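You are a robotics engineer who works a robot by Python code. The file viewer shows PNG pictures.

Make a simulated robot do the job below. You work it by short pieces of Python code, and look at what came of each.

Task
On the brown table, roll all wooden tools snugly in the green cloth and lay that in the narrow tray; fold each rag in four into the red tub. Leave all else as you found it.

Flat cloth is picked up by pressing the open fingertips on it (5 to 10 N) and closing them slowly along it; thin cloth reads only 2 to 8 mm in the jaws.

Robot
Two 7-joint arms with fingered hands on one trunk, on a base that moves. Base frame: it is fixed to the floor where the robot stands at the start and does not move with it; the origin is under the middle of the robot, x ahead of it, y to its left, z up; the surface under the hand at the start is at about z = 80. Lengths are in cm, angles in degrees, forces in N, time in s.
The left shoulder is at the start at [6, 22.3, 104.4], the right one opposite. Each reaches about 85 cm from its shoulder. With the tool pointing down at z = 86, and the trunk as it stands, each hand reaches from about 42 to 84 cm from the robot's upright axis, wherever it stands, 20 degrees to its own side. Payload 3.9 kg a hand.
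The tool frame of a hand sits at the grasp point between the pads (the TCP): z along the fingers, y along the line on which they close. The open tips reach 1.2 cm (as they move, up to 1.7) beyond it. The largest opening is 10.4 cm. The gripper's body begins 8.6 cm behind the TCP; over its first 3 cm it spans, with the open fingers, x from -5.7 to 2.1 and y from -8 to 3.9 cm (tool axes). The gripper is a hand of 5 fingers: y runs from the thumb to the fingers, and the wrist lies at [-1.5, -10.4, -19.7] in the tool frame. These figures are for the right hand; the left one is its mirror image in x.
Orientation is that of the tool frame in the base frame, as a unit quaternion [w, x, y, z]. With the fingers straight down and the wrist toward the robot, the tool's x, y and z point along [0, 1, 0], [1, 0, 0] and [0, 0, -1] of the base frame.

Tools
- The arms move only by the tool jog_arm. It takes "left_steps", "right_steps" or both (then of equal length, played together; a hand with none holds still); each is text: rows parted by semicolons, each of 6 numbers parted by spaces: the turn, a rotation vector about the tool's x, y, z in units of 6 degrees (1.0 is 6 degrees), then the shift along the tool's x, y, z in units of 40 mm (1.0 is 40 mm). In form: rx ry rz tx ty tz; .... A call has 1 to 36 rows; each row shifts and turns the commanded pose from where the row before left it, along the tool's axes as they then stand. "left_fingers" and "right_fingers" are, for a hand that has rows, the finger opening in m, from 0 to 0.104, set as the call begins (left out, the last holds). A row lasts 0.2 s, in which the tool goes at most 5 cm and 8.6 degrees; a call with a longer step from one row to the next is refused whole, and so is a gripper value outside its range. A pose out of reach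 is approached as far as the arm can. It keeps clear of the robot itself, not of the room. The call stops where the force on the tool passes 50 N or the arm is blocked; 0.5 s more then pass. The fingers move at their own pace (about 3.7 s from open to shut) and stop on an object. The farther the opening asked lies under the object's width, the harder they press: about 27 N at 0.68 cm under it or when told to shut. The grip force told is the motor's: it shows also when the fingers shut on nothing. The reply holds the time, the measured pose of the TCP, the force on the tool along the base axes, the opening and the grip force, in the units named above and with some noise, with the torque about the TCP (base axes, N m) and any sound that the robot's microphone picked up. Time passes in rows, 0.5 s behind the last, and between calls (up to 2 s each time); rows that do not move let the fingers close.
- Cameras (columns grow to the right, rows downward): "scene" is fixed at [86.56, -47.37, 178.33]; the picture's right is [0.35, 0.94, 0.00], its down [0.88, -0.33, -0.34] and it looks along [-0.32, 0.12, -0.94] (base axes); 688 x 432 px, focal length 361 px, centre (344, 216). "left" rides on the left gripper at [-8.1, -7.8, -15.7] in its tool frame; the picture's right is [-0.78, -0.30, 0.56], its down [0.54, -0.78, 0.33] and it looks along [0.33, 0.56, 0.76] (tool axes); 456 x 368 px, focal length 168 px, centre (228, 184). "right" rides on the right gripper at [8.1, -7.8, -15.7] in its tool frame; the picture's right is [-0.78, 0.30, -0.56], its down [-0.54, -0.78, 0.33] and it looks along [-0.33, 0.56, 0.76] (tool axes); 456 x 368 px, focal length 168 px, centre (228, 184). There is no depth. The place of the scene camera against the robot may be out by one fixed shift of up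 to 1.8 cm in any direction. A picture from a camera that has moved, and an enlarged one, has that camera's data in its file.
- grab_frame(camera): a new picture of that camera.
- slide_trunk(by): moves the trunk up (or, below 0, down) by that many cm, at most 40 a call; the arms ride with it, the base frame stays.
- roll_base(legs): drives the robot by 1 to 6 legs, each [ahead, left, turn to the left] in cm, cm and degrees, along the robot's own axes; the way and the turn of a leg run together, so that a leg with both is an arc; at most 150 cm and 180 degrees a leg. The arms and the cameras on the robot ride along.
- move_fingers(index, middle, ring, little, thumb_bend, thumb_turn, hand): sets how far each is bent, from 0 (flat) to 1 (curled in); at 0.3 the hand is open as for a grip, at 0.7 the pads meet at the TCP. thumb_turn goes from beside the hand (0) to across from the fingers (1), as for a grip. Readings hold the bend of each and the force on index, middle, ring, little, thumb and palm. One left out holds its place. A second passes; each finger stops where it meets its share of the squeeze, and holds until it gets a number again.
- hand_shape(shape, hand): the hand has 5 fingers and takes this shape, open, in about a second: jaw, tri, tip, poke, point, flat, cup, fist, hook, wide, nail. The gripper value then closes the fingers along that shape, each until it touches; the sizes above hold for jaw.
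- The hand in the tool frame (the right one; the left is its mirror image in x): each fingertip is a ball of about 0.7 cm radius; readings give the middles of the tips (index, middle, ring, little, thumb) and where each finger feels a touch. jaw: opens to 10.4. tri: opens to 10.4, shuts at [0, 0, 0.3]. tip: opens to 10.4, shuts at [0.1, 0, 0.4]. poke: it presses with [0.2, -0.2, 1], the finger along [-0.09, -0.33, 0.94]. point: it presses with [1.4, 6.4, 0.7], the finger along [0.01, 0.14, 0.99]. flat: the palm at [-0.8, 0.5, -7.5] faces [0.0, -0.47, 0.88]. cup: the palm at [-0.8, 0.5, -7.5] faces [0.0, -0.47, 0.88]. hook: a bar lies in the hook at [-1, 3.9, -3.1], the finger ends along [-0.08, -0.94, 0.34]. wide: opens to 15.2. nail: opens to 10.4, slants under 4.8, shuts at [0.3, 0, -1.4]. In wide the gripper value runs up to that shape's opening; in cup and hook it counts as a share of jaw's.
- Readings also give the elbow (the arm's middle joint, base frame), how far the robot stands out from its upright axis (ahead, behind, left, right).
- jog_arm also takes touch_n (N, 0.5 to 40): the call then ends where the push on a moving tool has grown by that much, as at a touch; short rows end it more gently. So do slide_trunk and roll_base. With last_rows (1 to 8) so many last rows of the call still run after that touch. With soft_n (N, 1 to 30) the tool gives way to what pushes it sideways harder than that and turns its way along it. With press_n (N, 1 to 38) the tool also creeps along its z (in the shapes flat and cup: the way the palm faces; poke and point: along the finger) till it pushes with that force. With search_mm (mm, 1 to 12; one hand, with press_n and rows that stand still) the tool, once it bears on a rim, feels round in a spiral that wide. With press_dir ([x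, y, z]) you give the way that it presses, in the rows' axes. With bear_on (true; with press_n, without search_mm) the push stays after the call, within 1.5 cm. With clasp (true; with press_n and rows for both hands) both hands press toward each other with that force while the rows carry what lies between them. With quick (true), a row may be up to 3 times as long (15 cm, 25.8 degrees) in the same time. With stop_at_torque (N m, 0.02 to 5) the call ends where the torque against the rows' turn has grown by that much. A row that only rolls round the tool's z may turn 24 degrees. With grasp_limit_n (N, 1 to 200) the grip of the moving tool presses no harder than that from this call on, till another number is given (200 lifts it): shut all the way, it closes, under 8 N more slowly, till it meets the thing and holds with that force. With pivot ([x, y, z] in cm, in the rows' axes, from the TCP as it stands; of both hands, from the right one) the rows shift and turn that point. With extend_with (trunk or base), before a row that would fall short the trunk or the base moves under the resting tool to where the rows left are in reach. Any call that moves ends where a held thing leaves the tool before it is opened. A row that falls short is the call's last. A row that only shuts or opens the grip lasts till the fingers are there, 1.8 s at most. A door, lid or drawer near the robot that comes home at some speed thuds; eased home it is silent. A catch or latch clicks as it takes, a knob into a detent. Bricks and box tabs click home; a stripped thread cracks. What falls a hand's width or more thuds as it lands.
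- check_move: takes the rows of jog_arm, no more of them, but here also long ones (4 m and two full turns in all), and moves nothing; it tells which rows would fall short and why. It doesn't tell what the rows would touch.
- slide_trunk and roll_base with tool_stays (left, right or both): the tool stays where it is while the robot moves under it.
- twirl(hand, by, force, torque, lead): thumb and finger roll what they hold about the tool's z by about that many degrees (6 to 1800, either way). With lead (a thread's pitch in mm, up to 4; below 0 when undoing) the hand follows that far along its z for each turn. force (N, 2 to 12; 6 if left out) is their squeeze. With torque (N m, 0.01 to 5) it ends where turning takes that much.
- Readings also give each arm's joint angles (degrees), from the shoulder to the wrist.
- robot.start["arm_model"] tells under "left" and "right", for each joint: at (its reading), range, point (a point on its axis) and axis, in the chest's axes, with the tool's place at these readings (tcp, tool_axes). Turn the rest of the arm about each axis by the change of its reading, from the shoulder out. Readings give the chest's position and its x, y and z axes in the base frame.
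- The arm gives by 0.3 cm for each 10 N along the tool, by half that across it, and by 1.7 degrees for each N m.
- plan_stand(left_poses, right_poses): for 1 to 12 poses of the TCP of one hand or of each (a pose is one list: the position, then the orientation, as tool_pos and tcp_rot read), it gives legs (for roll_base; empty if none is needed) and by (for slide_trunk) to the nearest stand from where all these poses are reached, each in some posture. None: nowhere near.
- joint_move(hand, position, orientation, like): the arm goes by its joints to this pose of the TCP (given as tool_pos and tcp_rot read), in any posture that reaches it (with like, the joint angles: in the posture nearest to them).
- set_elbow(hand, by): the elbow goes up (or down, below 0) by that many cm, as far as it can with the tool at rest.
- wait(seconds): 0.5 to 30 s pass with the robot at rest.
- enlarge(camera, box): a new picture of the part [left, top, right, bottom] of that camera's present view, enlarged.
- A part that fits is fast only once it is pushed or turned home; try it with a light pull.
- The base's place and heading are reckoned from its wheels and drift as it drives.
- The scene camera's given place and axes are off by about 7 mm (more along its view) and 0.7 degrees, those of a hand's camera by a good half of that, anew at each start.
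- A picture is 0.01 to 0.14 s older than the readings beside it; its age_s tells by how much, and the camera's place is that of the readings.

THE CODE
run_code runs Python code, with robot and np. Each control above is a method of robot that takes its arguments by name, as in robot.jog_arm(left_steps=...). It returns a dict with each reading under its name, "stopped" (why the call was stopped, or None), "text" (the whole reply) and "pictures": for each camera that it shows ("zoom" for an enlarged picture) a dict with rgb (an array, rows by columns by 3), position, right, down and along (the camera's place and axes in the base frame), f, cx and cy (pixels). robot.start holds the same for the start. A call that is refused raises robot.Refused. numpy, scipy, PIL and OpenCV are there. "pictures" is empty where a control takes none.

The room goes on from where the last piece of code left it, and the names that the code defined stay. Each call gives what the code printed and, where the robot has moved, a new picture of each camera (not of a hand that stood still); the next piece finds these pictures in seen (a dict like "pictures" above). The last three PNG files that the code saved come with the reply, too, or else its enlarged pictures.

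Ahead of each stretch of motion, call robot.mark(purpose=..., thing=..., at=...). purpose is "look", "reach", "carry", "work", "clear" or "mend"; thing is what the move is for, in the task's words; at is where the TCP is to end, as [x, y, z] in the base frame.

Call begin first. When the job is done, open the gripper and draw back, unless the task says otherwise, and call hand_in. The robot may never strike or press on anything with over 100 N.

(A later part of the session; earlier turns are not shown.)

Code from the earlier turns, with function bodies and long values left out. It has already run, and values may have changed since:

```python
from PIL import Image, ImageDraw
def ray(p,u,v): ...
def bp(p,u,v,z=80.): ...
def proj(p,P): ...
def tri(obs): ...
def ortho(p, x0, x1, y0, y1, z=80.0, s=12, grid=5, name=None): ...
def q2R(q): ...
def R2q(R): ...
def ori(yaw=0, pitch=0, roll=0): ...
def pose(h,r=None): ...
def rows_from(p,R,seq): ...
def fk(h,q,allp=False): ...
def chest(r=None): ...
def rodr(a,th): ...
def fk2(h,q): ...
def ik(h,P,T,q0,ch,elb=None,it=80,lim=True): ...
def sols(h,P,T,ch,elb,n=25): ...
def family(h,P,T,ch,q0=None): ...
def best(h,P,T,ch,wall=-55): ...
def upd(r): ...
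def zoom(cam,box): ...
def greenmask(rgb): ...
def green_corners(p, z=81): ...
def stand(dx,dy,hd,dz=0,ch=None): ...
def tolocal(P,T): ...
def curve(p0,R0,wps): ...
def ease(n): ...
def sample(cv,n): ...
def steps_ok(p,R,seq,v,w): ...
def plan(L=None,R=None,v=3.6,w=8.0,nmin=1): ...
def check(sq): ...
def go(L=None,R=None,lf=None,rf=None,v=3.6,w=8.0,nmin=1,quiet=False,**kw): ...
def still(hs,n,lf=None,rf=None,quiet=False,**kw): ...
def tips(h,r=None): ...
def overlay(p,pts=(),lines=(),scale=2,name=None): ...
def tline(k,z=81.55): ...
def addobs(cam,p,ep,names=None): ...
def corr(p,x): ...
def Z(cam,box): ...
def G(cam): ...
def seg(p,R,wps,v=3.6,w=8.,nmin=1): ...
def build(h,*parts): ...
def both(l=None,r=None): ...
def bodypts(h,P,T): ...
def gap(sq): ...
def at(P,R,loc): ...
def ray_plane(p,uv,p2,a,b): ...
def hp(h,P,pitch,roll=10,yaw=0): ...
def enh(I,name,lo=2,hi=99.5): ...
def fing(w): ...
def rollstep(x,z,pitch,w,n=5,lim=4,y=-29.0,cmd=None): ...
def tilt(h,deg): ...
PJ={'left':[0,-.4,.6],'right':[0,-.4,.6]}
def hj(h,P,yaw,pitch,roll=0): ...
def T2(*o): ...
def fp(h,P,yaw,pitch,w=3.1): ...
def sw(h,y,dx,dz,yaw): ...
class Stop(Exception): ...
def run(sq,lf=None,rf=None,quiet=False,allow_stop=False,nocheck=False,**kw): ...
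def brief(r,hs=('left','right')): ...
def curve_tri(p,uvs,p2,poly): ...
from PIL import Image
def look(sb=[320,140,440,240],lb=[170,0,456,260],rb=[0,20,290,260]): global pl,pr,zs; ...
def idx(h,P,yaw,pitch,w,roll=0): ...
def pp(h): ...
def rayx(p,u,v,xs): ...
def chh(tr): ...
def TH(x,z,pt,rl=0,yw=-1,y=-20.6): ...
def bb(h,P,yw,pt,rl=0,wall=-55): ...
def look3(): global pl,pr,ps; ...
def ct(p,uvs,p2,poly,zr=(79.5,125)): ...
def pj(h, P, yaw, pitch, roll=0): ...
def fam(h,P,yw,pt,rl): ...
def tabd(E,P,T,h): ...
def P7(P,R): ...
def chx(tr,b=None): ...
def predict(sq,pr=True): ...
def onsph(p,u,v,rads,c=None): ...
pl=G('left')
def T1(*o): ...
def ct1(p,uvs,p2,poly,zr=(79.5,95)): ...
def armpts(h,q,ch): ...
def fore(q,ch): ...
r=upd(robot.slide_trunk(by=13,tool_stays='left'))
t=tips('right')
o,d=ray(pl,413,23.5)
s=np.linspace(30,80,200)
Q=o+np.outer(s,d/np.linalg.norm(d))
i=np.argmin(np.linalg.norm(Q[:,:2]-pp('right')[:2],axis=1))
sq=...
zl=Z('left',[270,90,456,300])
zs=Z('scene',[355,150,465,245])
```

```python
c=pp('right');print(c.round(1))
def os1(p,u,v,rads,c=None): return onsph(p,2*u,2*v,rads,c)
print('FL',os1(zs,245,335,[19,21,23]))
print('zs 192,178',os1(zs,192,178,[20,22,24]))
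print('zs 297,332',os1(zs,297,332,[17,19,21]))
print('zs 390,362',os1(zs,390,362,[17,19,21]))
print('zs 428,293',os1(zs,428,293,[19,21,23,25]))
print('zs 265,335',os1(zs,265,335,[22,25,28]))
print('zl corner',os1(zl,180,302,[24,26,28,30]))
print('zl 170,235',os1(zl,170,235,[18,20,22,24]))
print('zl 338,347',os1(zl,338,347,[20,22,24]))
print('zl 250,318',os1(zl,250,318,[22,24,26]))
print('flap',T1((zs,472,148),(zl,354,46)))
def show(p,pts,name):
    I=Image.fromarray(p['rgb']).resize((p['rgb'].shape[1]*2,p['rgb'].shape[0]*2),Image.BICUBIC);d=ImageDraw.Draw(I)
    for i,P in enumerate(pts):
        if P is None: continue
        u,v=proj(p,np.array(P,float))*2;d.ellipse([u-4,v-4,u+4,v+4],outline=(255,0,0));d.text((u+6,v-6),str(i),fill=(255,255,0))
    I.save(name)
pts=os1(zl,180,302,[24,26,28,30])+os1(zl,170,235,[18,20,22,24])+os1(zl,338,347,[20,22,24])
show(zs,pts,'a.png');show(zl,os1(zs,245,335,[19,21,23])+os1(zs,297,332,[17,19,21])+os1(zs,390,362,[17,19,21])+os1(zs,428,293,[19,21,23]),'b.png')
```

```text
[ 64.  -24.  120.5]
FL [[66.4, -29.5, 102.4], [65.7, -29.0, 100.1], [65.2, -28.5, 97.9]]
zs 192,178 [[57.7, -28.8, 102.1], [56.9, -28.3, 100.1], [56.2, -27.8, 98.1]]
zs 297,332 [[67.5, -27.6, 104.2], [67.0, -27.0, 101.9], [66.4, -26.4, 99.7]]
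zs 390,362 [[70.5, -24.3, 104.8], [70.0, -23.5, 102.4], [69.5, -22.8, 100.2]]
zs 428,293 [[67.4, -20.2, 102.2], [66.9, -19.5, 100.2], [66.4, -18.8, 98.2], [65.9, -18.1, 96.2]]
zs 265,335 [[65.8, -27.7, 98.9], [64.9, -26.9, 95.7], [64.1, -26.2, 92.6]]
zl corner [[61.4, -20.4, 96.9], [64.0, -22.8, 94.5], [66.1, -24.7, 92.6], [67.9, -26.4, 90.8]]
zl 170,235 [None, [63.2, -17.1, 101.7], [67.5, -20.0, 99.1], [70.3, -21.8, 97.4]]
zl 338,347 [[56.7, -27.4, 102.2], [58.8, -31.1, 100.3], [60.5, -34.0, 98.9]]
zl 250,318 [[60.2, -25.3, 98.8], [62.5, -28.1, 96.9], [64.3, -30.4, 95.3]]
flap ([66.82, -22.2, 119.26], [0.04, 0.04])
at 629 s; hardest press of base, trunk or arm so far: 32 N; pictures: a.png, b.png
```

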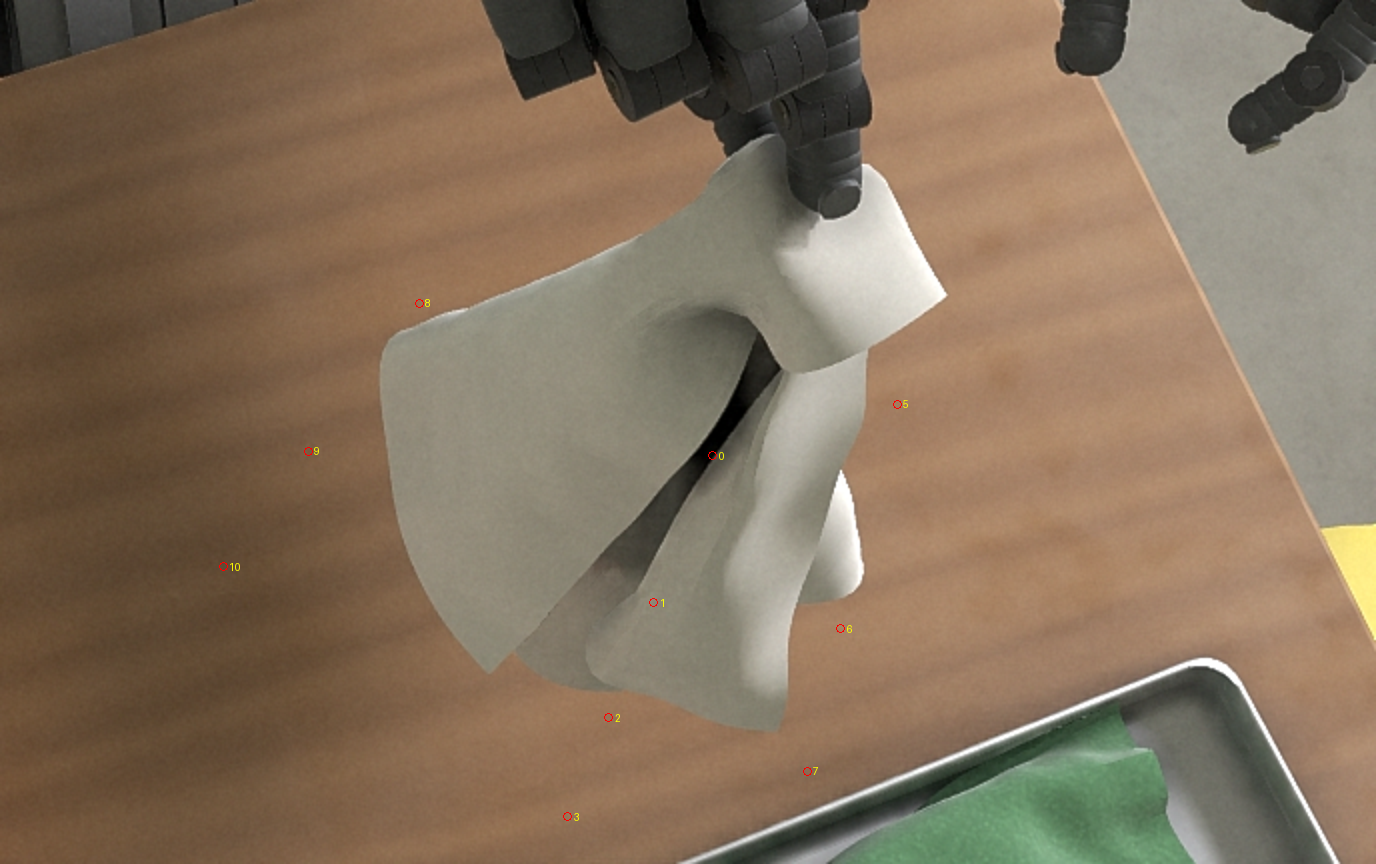

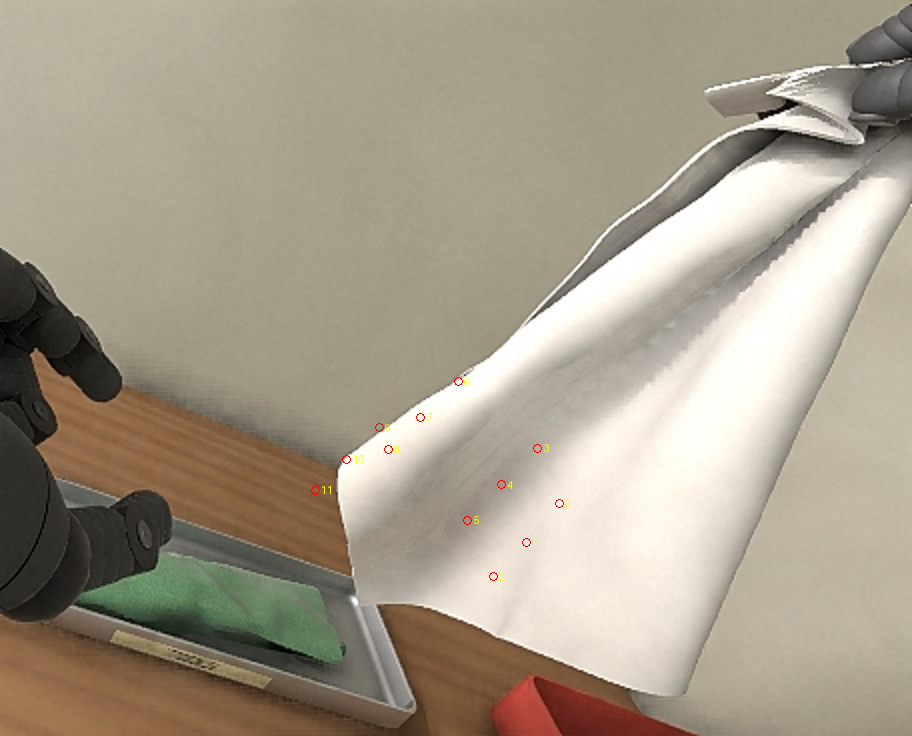

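```python
for P,yw,pt,rl in (([63,-22,122],66,45,0),([62,-21,122],66,40,10),([62,-20,122],68,45,0),([61,-21,122],66,50,0)):
    sq=plan(R=[pj('right',P,yw,pt,rl)],w=5.5);print(P,yw,pt,rl);predict(sq);print(check(sq)[:100],gap(sq))
ch=chest()
for yw,rl in ((-10,-64),(-25,-64),(-25,-75),(-40,-70)):
    T=ori(yw,35,rl);print(yw,rl,'y',T[:,1].round(2),'z',T[:,2].round(2),fam('left',(64.5,-17,105.5),yw,35,rl)[:4],fam('left',(62,-21,98),yw,35,rl)[:4])
```

```text
[63, -22, 122] 66 45 0
right n 12 err 0.0 margin 24.0 elb ymin -52.1 table 22.2 (now 22.1) end [ 68.  21. -27.  86.  98. -65. -30.] [ 35. -50. 108.]
every row is in reach (np.float64(15.3), 0)
[62, -21, 122] 66 40 10
right n 13 err 0.0 margin 25.0 elb ymin -50.5 table 22.2 (now 22.1) end [ 69.  17. -25.  84.  94. -73. -19.] [ 36. -48. 109.]
every row is in reach (np.float64(15.3), 0)
[62, -20, 122] 68 45 0
right n 13 err 0.0 margin 24.0 elb ymin -51.6 table 22.2 (now 22.1) end [ 68.  20. -28.  88.  97. -65. -29.] [ 35. -49. 108.]
every row is in reach (np.float64(15.2), 0)
[61, -21, 122] 66 50 0
right n 12 err 0.0 margin 24.0 elb ymin -52.7 table 22.1 (now 22.1) end [ 63.  23. -27.  93.  99. -59. -29.] [ 34. -51. 106.]
every row is in reach (np.float64(15.3), 0)
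-10 -64 y [0.9  0.37 0.25] z [ 0.44 -0.82 -0.36] [(0, 19, [26, 5, 88]), (15, 23, [29, 11, 89]), (30, 23, [32, 17, 92]), (45, 23, [36, 21, 95])] [(0, 20, [21, 6, 87]), (15, 29, [25, 12, 88]), (30, 29, [30, 16, 90]), (45, 29, [34, 20, 93])]
-25 -64 y [0.96 0.12 0.25] z [ 0.21 -0.91 -0.36] [(0, 21, [28, 6, 89]), (15, 28, [30, 13, 90]), (30, 28, [33, 18, 92]), (45, 28, [35, 23, 96])] [(0, 21, [23, 7, 87]), (15, 32, [26, 12, 88]), (30, 32, [29, 17, 90]), (45, 32, [33, 22, 94])]
-25 -75 y [0.98 0.16 0.15] z [ 0.19 -0.96 -0.21] [(0, 21, [27, 7, 88]), (15, 30, [29, 13, 89]), (30, 30, [32, 19, 92]), (45, 30, [34, 23, 95])] [(0, 21, [23, 7, 87]), (15, 32, [25, 13, 88]), (30, 34, [29, 18, 90]), (45, 34, [32, 22, 93])]
-40 -70 y [ 0.97 -0.11  0.2 ] z [-0.06 -0.96 -0.28] [(0, 23, [31, 7, 90]), (15, 35, [32, 13, 91]), (30, 38, [34, 19, 93]), (45, 38, [36, 24, 97])] [(0, 21, [26, 7, 88]), (15, 32, [28, 12, 89]), (30, 41, [31, 18, 91]), (45, 41, [34, 22, 94])]
at 630 s; hardest press of base, trunk or arm so far: 32 N; pictures: scene
```

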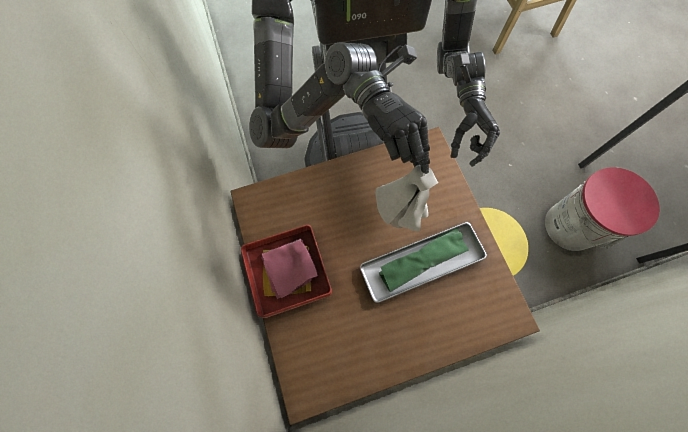

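```python
robot.mark(purpose='reach',thing='corner of the grey rag',at=[64.5,-18,105.5])
sq=plan(L=[(np.array([61.5,-8,105.]),ori(-20,35,-68))],R=[pj('right',[62,-22,122],66,45,0)],w=5.0)
predict(sq);print(gap(sq))
run(sq)
look3()
zs=Z('scene',[355,135,485,235])
```

```text
left n 13 err 0.0 margin 5.0 elb ymin 14.4 table 19.2 (now 19.2) end [ 11.  28.  -9. 126.  34. -43.  72.] [26. 23. 91.]
right n 13 err 0.0 margin 24.0 elb ymin -52.2 table 22.1 (now 22.1) end [ 67.  22. -27.  89.  97. -65. -28.] [ 35. -51. 108.]
(np.float64(15.4), 0)
t 632.6 stopped: None {'hardest press of base, trunk or arm so far': '32 N'}
  left pos [61.6, -8.02, 104.95] F [-0.6, 0.1, 0.3] w 3.19 gf 0.1 ff [0.0, 0.1, 0.0, 0.0, 0.0, 0.1] elb [25.8, 23.9, 91.4] q [11, 30, -10, 126, 33, -41, 74]
  right pos [62.01, -22.07, 122.74] F [-0.4, 0.0, -1.1] w 0.0 gf 11.7 ff [0.0, 0.0, 0.0, 0.0, 0.0, 0.0] elb [34.9, -50.4, 107.7] q [66, 21, -26, 89, 96, -65, -28]
at 633 s; hardest press of base, trunk or arm so far: 32 N; pictures: scene, right, left, a.png, b.png
```

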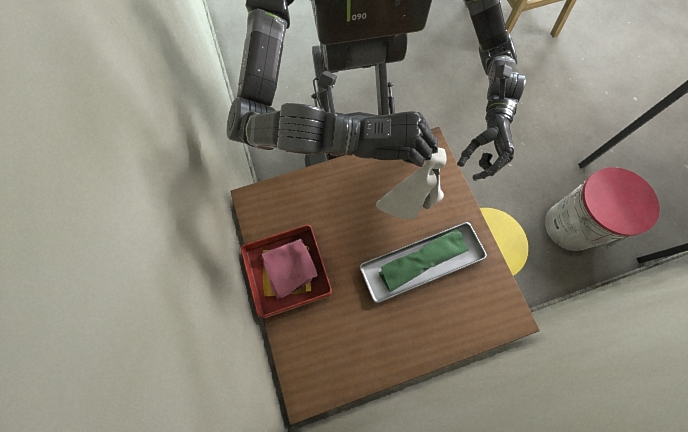

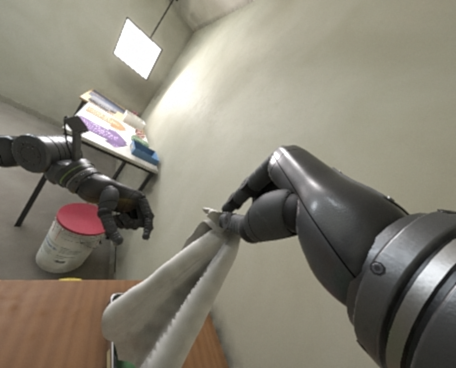

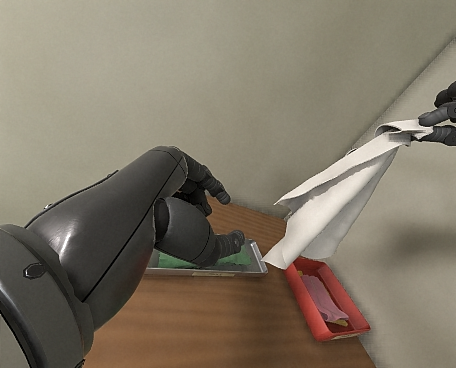

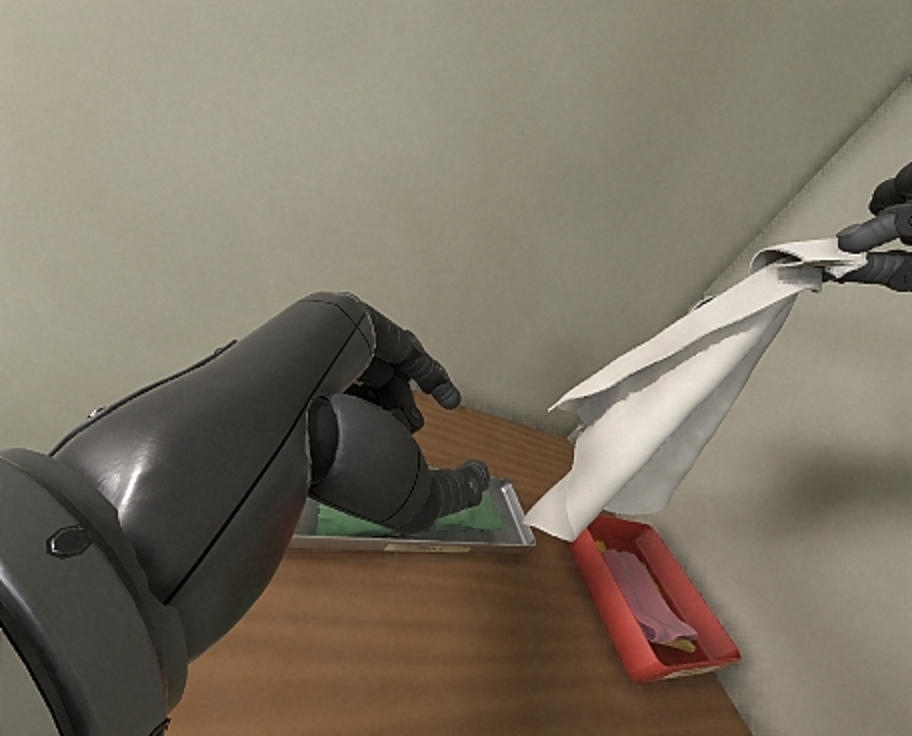

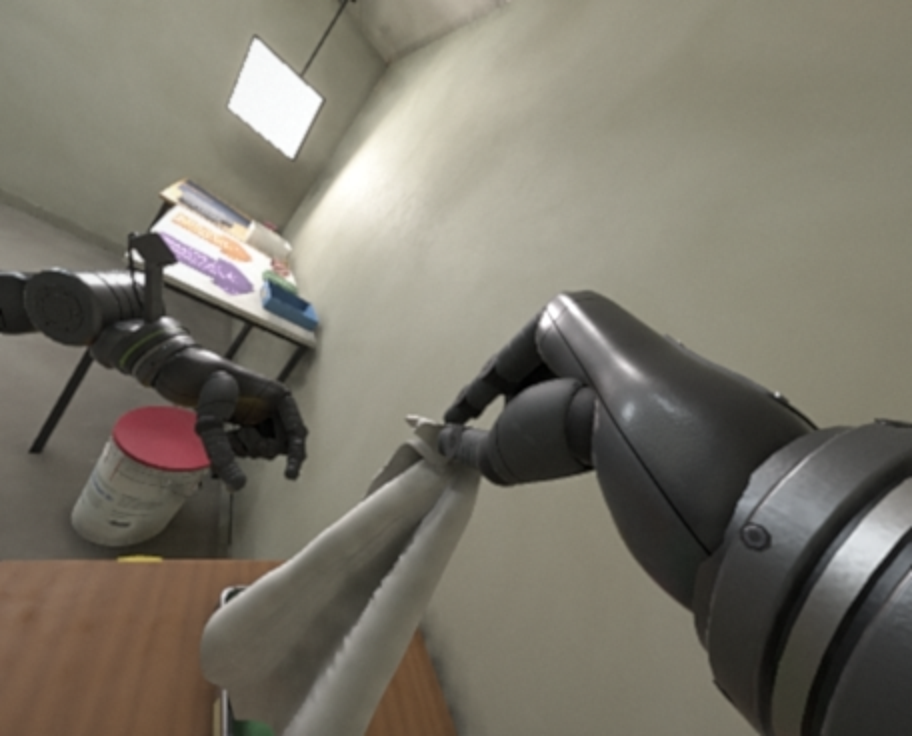

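```python
zl=Z('left',[245,150,365,280]);zs=Z('scene',[365,140,475,225]);zr=Z('right',[80,200,250,368])
```

```text
at 633 s; hardest press of base, trunk or arm so far: 32 N; pictures: 1058_zoom.png, 1059_zoom.png, 1060_zoom.png
```

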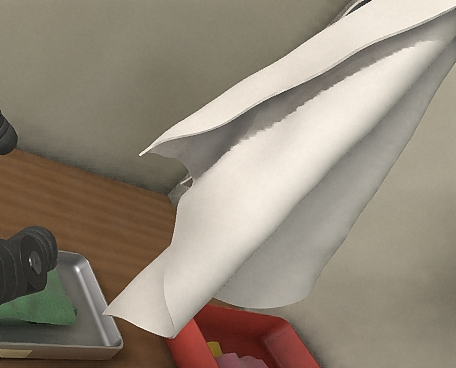

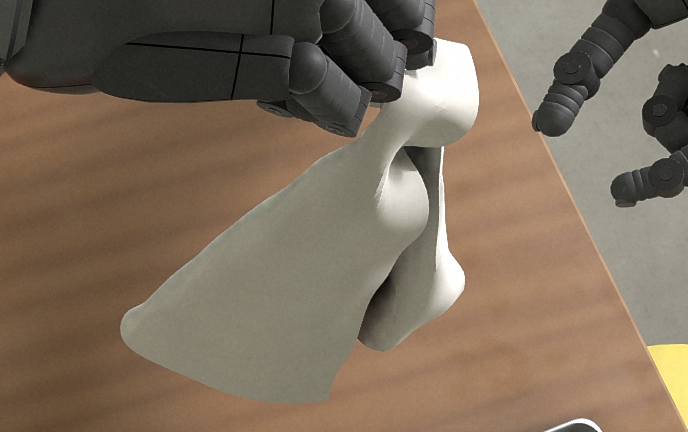

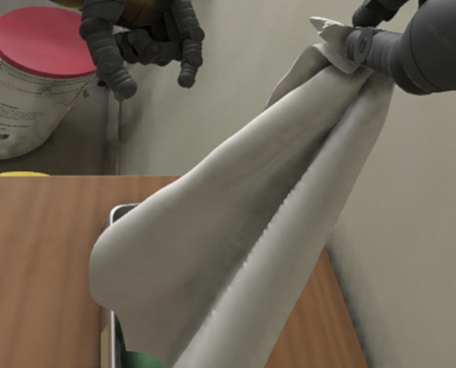

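```python
c=pp('right');print(c.round(1))
print('NR',T1((zs,465,281),(zl,139,154)))
print('FR',T1((zl,103,313),(zr,126,350)))
print('bottom edge',ct1(zl,[(139,154),(150,152),(165,156),(178,159),(188,170),(192,178)],zs,[(465,278),(462,293),(440,316),(415,330),(385,351),(362,345),(358,335)],zr=(95,122)))
print('vertical edge',ct1(zl,[(139,154),(165,141),(210,130),(260,104),(310,78),(380,40)],zs,[(465,281),(458,262),(448,248),(445,200),(443,150)],zr=(95,122)))
print('vertical edge by R',ct1(zl,[(260,104),(310,78),(380,40)],zr,[(265,110),(280,80),(300,55),(320,45)],zr=(95,122)))
print('lobe rim',ct1(zl,[(178,200),(170,245),(163,285),(172,336)],zr,[(135,205),(100,235),(90,265),(92,295),(112,310),(126,350)],zr=(92,122)))
print('lobe rim sph',[os1(zl,u,v,[19.5,21,22.5]) for u,v in ((178,200),(170,245),(163,285),(172,336))])
print(tips('left')[[0,4]].round(1))
```

```text
[ 62.1 -21.9 122. ]
NR ([65.46, -16.48, 105.64], [0.1, 0.1])
FR ([64.0, -21.84, 94.33], [0.02, 0.02])
bottom edge [([65.9, -16.8, 105.5], 4), ([66.2, -17.7, 105.6], 0), ([66.6, -19.3, 105.4], 0), ([67.0, -20.7, 105.3], 0), ([66.5, -21.5, 105.1], 0), ([66.0, -21.6, 105.0], 0)]
vertical edge [([65.5, -16.4, 105.6], 9), ([65.4, -17.1, 107.0], 0), ([64.4, -17.8, 108.9], 0), ([63.6, -18.2, 111.3], 0), ([63.0, -18.6, 113.4], 0), ([62.8, -19.8, 116.1], 36)]
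vertical edge by R [([63.6, -18.1, 111.3], 42), ([63.2, -18.9, 113.4], 0), ([62.4, -19.2, 116.1], 0)]
lobe rim [([62.9, -17.8, 105.4], 122), ([61.5, -17.7, 103.7], 46), ([60.2, -17.7, 102.3], 0), ([59.6, -20.5, 99.4], 4)]
lobe rim sph [[[66.3, -22.4, 103.0], [67.7, -24.5, 102.0], [69.0, -26.2, 101.1]], [[62.6, -19.4, 102.7], [64.2, -22.0, 101.1], [65.6, -24.1, 99.9]], [[58.7, -14.9, 104.2], [61.2, -19.3, 101.2], [62.6, -21.8, 99.5]], [None, [57.8, -16.7, 102.2], [59.3, -20.0, 99.8]]]
[[ 63.9  -7.9 105.3]
 [ 59.4  -8.8 104.3]]
at 633 s; hardest press of base, trunk or arm so far: 32 N; pictures: none, as the robot has not moved
```

```python
tg=np.array([65.85,-18.5,106.9]);T=ori(-10,35,-66);P=at(tg,T,np.array([0,-.3,.55]))
sq=plan(L=[(P-5*T[:,2],T),(P-2.5*T[:,2],T),(P,T)],v=1.8)
predict(sq);print(gap(sq))
robot.mark(purpose='reach',thing='corner of the grey rag',at=P.round(1).tolist())
run(sq,lf=2.8)
print(tips('left')[[0,4]].round(1))
zl=Z('left',[190,150,310,270]);zs=Z('scene',[400,150,500,230]);zr=Z('right',[80,200,250,368])
```

```text
left n 9 err 0.0 margin 16.0 elb ymin 10.0 table 13.7 (now 24.0) end [ 24.   7. -22. 118.   0. -55.  81.] [31. 10. 90.]
(np.float64(12.3), 8)
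t 635.1 stopped: None {'hardest press of base, trunk or arm so far': '32 N'}
  left pos [65.8, -17.99, 107.17] F [-0.5, -0.6, 0.0] w 2.94 gf 0.1 ff [0.1, 0.1, 0.0, 0.0, 0.0, 0.1] elb [32.4, 12.9, 90.9] q [26, 13, -26, 119, -1, -54, 89]
[[ 67.9 -17.5 107.5]
 [ 64.  -19.  106.6]]
at 635 s; hardest press of base, trunk or arm so far: 32 N; pictures: scene, left, 1063_zoom.png, 1064_zoom.png, 1065_zoom.png
```

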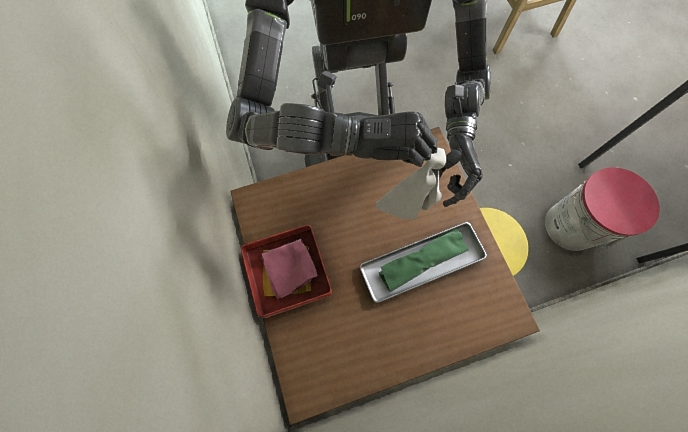

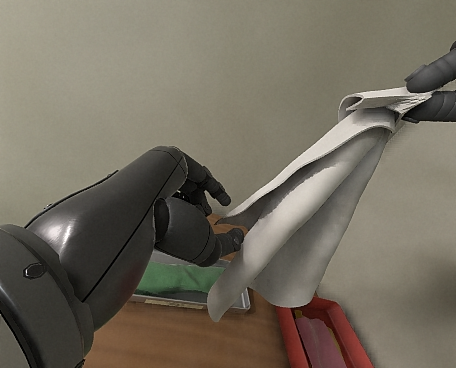

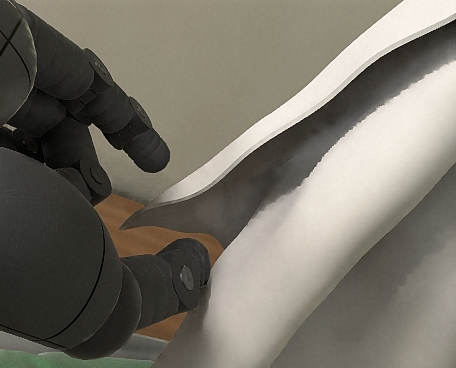

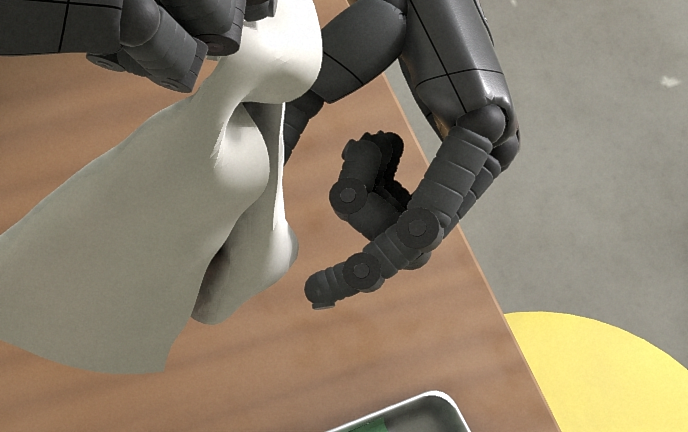

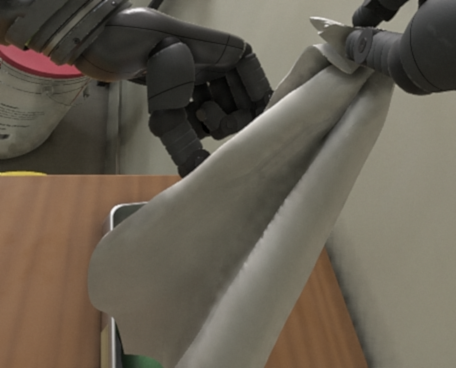

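```python
print('corner',T1((zs,298,243),(zl,119,230)))
cp=pp('left');print(cp.round(2))
t=tips('left')
show(zl,[cp,t[0],t[4],(65.5,-16.5,105.6),(66.2,-17.7,105.6),(66.6,-19.3,105.4),(65.4,-17.1,107)],'a.png');show(zs,[cp,t[0],t[4],(65.5,-16.5,105.6)],'b.png')
```

```text
corner ([65.19, -16.92, 105.64], [0.08, 0.08])
[ 65.7  -18.64 106.87]
at 635 s; hardest press of base, trunk or arm so far: 32 N; pictures: a.png, b.png
```

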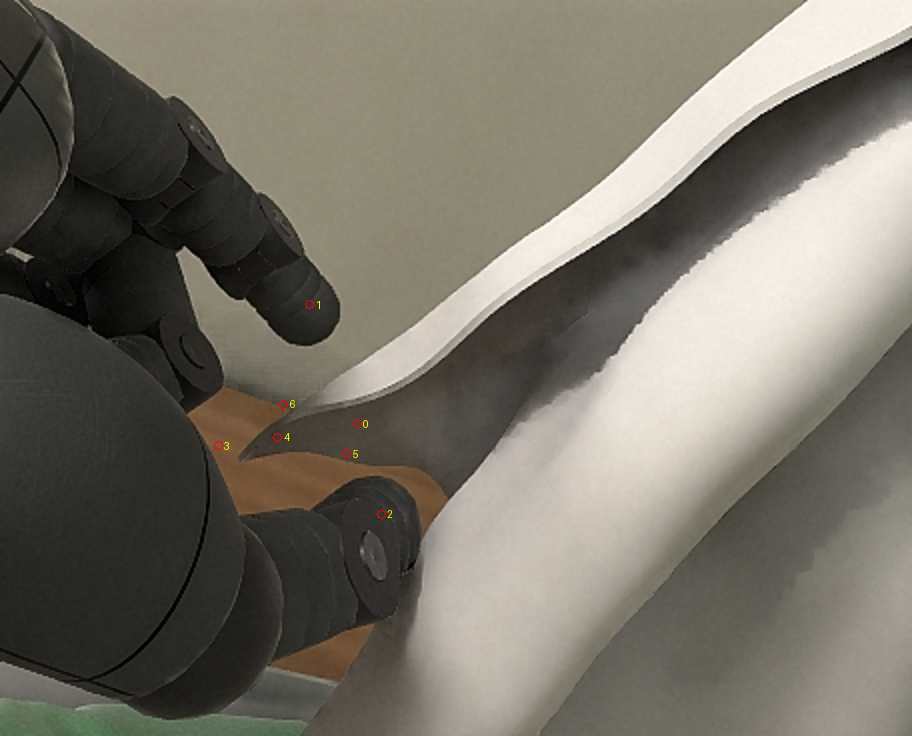

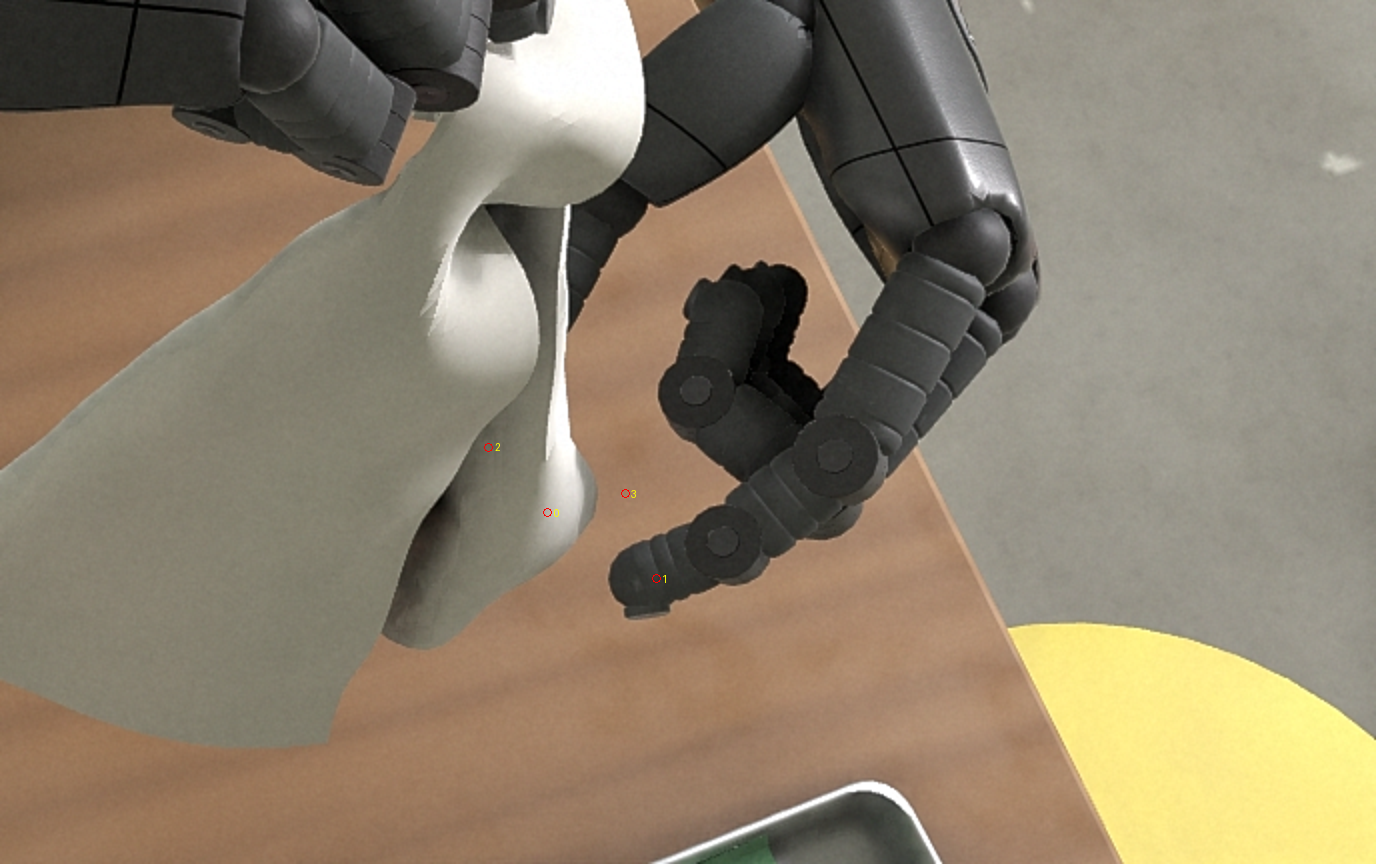

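```python
robot.mark(purpose='work',thing='corner of the grey rag',at=[66,-18.3,107.5])
p,R=pose('left');P=p+np.array([.15,-.3,.35])
sq={'left':[(p+(P-p)*a,R) for a in (.5,1)]+[(P,R)]*7}
run(sq,lf=0,grasp_limit_n=12)
t=tips('left');print(np.linalg.norm(t[0]-t[4]).round(2))
zl=Z('left',[190,150,310,270]);zs=Z('scene',[400,150,500,230])
```

```text
t 637.5 stopped: None {'hardest press of base, trunk or arm so far': '32 N'}
  left pos [65.95, -18.31, 107.44] F [-0.3, -0.2, 0.4] w 0.0 gf 12.0 ff [0.1, 0.0, 0.0, 0.0, 0.1, 0.0] elb [32.6, 12.5, 91.0] q [27, 12, -26, 118, -1, -55, 89]
1.27
at 638 s; hardest press of base, trunk or arm so far: 32 N; pictures: scene, left, 1069_zoom.png, 1070_zoom.png
```

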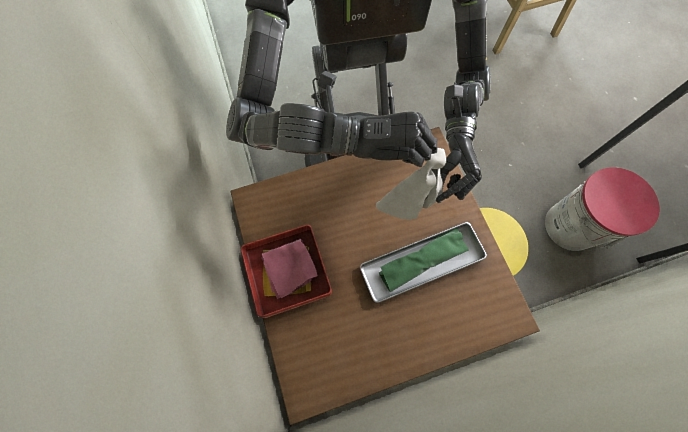

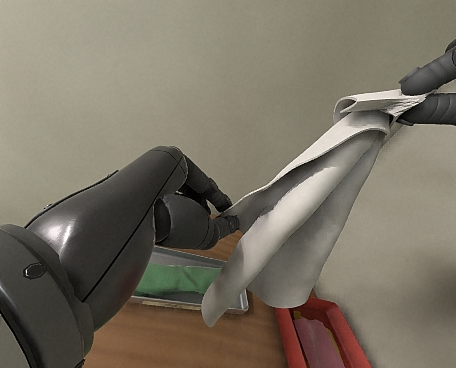

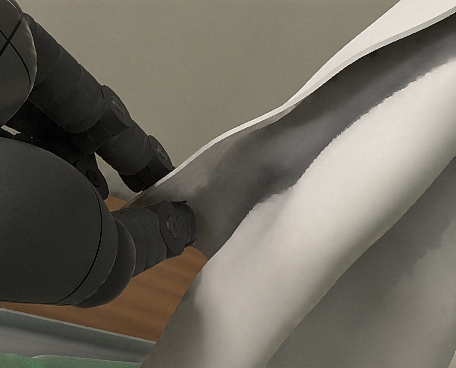

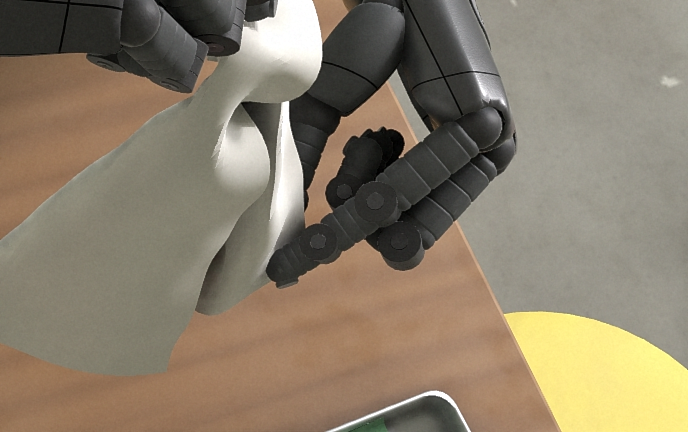

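```python
def pinch_track(h,s): return np.array([P+T@np.array(PJ[h]) for P,T in s])
print(np.linalg.norm(pp('left')-pp('right')).round(1))
L=[pj('left',[65.5,-12.5,111.5],-12,35,-55),pj('left',[64.5,-10,118],-15,33,-35),pj('left',[63,-12,124],-20,28,-12)]
R=[pj('right',[61.8,-23.3,120.5],58,44,12),pj('right',[61.3,-24.3,117],45,40,32),pj('right',[61,-22.5,113.5],32,36,52)]
sq=plan(L=L,R=R,v=2.2,w=6)
predict(sq);print(check(sq)[:200],gap(sq))
print(np.linalg.norm(pinch_track('left',sq['left'])-pinch_track('right',sq['right']),axis=1).round(1))
```

```text
15.6
left n 17 err 0.0 margin 18.0 elb ymin 13.3 table 16.5 (now 15.8) end [ 78.  27. -36. 116.  40. -97.  53.] [ 48.  18. 114.]
right n 17 err 0.0 margin 37.0 elb ymin -53.6 table 21.5 (now 27.7) end [ 48.  28. -27. 107.  70. -52.  41.] [ 28. -53. 100.]
every row is in reach (np.float64(12.0), 6)
[15.4 15.  14.8 14.7 14.4 14.3 14.2 14.3 14.5 14.7 14.8 14.8 14.9 14.9
 14.9 15.  15. ]
at 638 s; hardest press of base, trunk or arm so far: 32 N; pictures: scene
```

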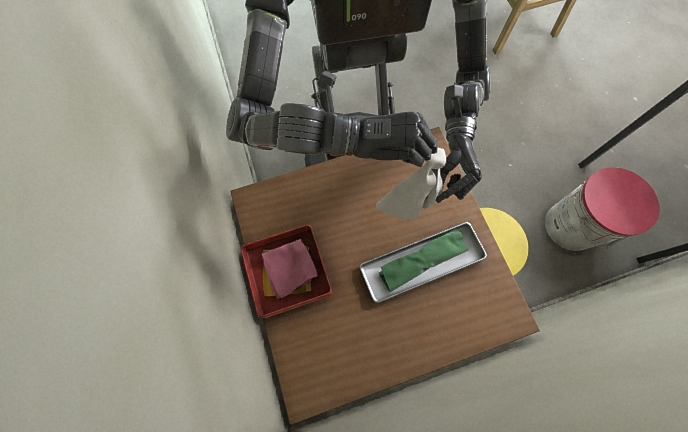

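```python
L=[pj('left',[65.5,-12,111.5],-12,35,-55),pj('left',[64.5,-8.8,118],-15,33,-35),pj('left',[63,-10,124],-20,28,-12)]
R=[pj('right',[61.8,-22.8,120.5],54,43,12),pj('right',[61.3,-23,117],37,38,32),pj('right',[61,-20.3,113.3],20,35,52)]
sq=plan(L=L,R=R,v=2.2,w=6)
predict(sq);print(gap(sq))
D=np.linalg.norm(pinch_track('left',sq['left'])-pinch_track('right',sq['right']),axis=1);print(D.round(1));assert D.max()<15.7
robot.mark(purpose='work',thing='grey rag',at=[63,-10,124.5])
run(sq)
look3()
```

```text
left n 17 err 0.0 margin 18.0 elb ymin 13.4 table 16.5 (now 15.8) end [ 77.  31. -34. 117.  43. -96.  52.] [ 47.  20. 114.]
right n 17 err 0.0 margin 28.0 elb ymin -53.3 table 19.3 (now 27.7) end [ 44.  22. -28. 116.  44. -57.  60.] [ 28. -50.  98.]
(np.float64(11.9), 6)
[15.4 15.  14.8 14.7 14.5 14.3 14.2 14.3 14.4 14.6 14.7 14.8 14.8 14.9
 14.9 14.9 15. ]
t 641.6 stopped: None {'hardest press of base, trunk or arm so far': '32 N'}
  left pos [63.23, -9.78, 124.75] F [0.2, -0.1, -0.5] w 0.0 gf 11.9 ff [0.0, 0.1, 0.0, 0.0, 0.0, 0.1] elb [46.8, 19.9, 113.6] q [77, 31, -33, 117, 43, -96, 51]
  right pos [61.15, -20.76, 113.77] F [-0.4, -0.2, -0.5] w 0.0 gf 12.5 ff [0.0, 0.1, 0.0, 0.0, 0.1, 0.0] elb [28.4, -49.4, 97.7] q [44, 21, -27, 116, 44, -58, 60]
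at 642 s; hardest press of base, trunk or arm so far: 32 N; pictures: scene, right, left, a.png, b.png
```

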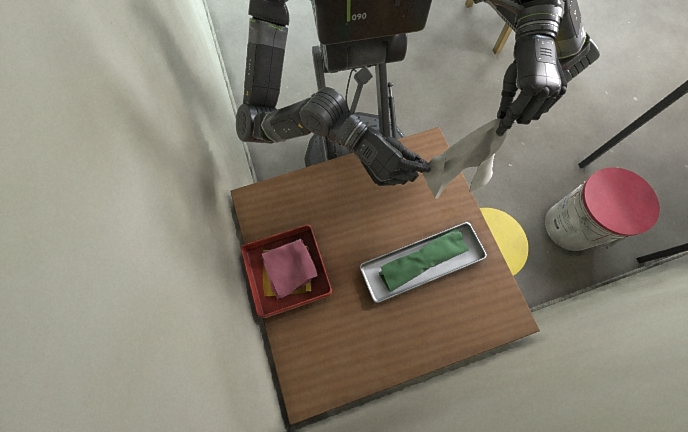

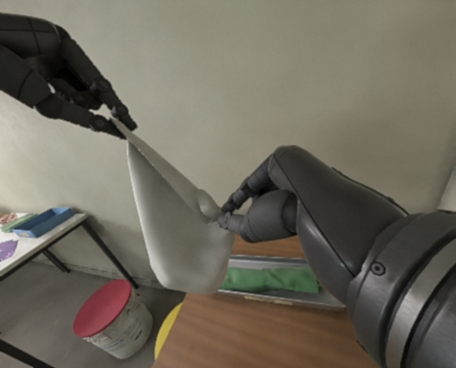

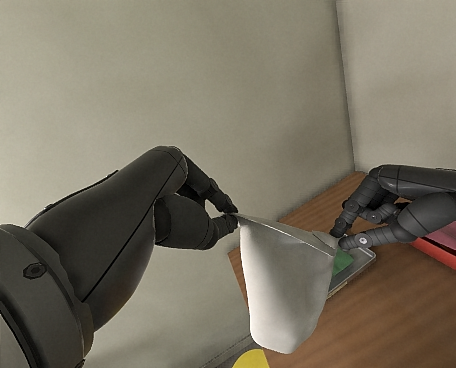

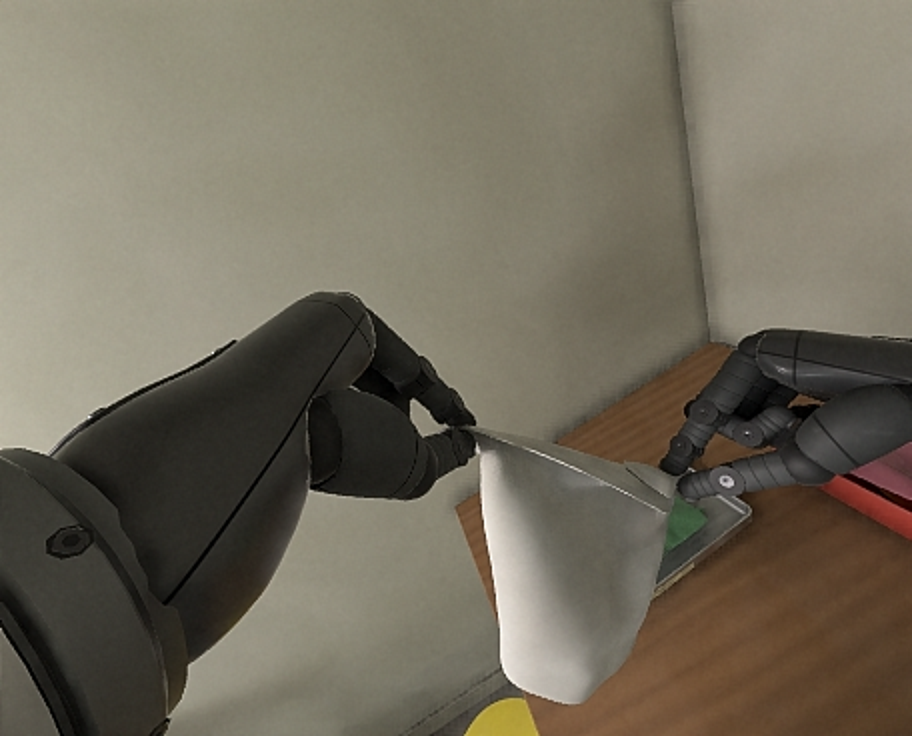

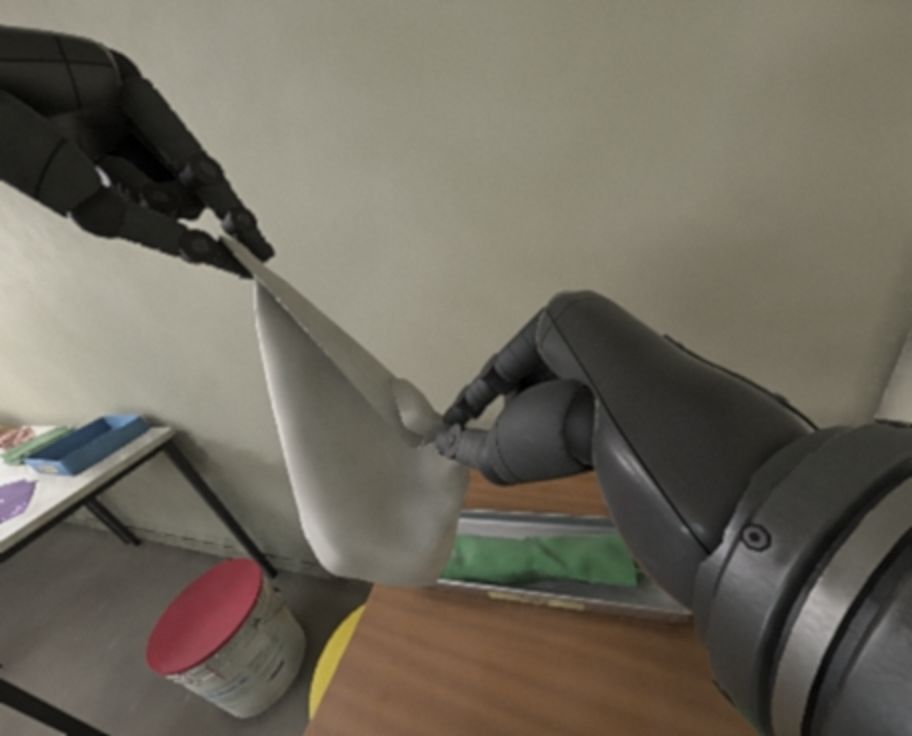

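```python
robot.mark(purpose='reach',thing='second corner of the grey rag',at=[60,-16,105])
p,R=pose('right')
sq={'right':build('right',2,([(p-2.5*R[:,2]+[0,0,-1.5],R),(np.array([58.5,-24.5,106.5]),ori(18,35,64))],dict(v=1.8)))}
predict(sq)
run(sq,rf=3.0)
look3()
```

```text
right n 11 err 0.0 margin 25.0 elb ymin -51.2 table 19.2 (now 19.1) end [ 25.  26. -21. 118.  50. -45.  57.] [ 20. -51.  93.]
t 645.7 stopped: None {'hardest press of base, trunk or arm so far': '32 N'}
  right pos [58.55, -24.49, 106.49] F [-0.6, -0.4, -0.4] w 3.08 gf 0.0 ff [0.0, 0.1, 0.1, 0.1, 0.0, 0.0] elb [19.7, -50.5, 92.8] q [26, 26, -21, 119, 48, -45, 58]
at 646 s; hardest press of base, trunk or arm so far: 32 N; pictures: scene, right, a.png, b.png
```

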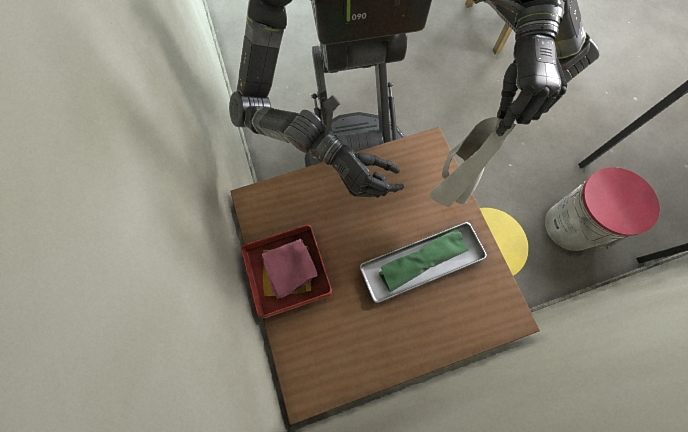

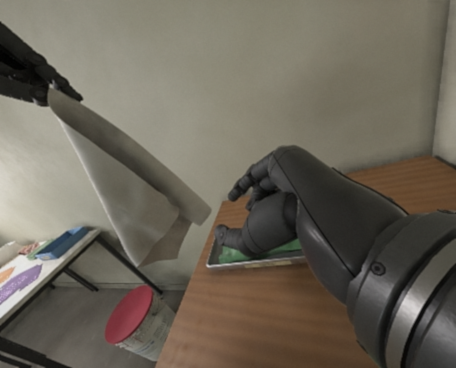

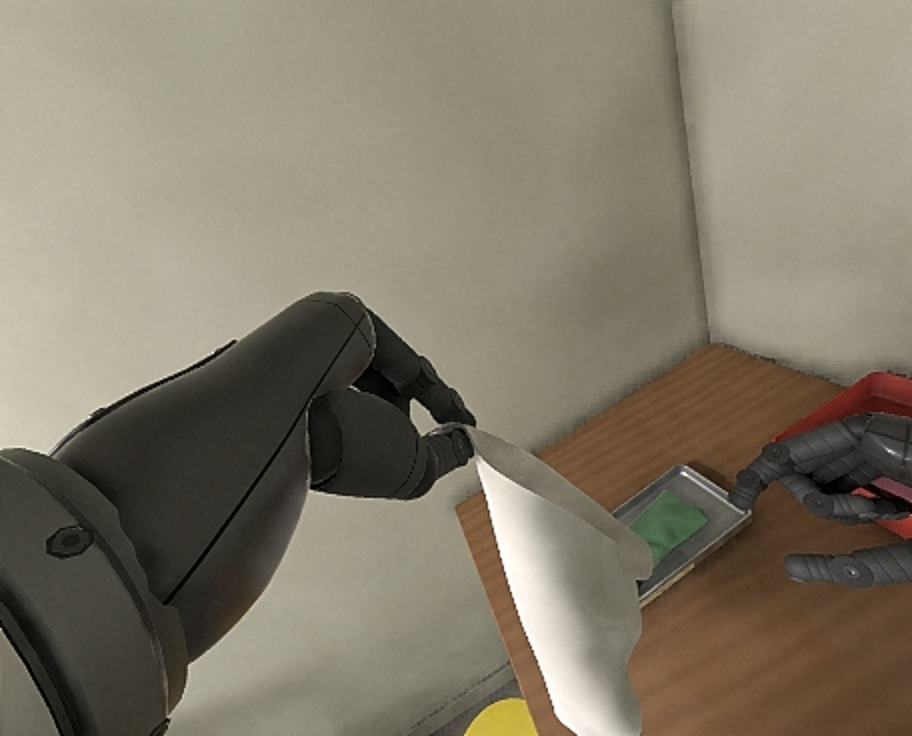

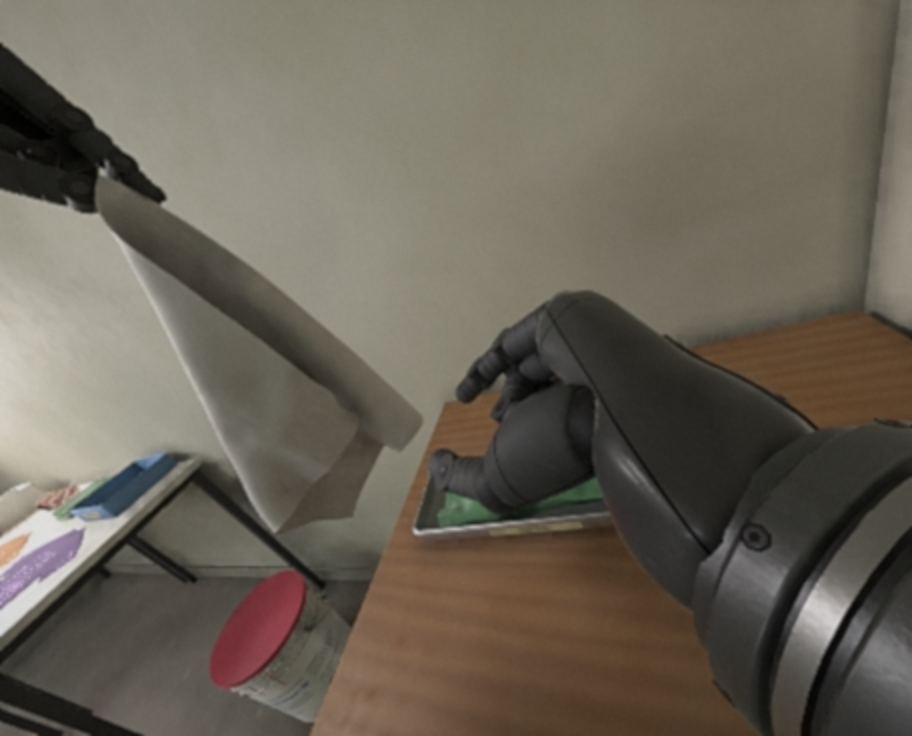

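```python
zr=Z('right',[90,130,240,280]);zs=Z('scene',[405,110,535,215]);zl=Z('left',[225,205,385,368])
```

```text
at 648 s; hardest press of base, trunk or arm so far: 32 N; pictures: 1086_zoom.png, 1087_zoom.png, 1088_zoom.png
```

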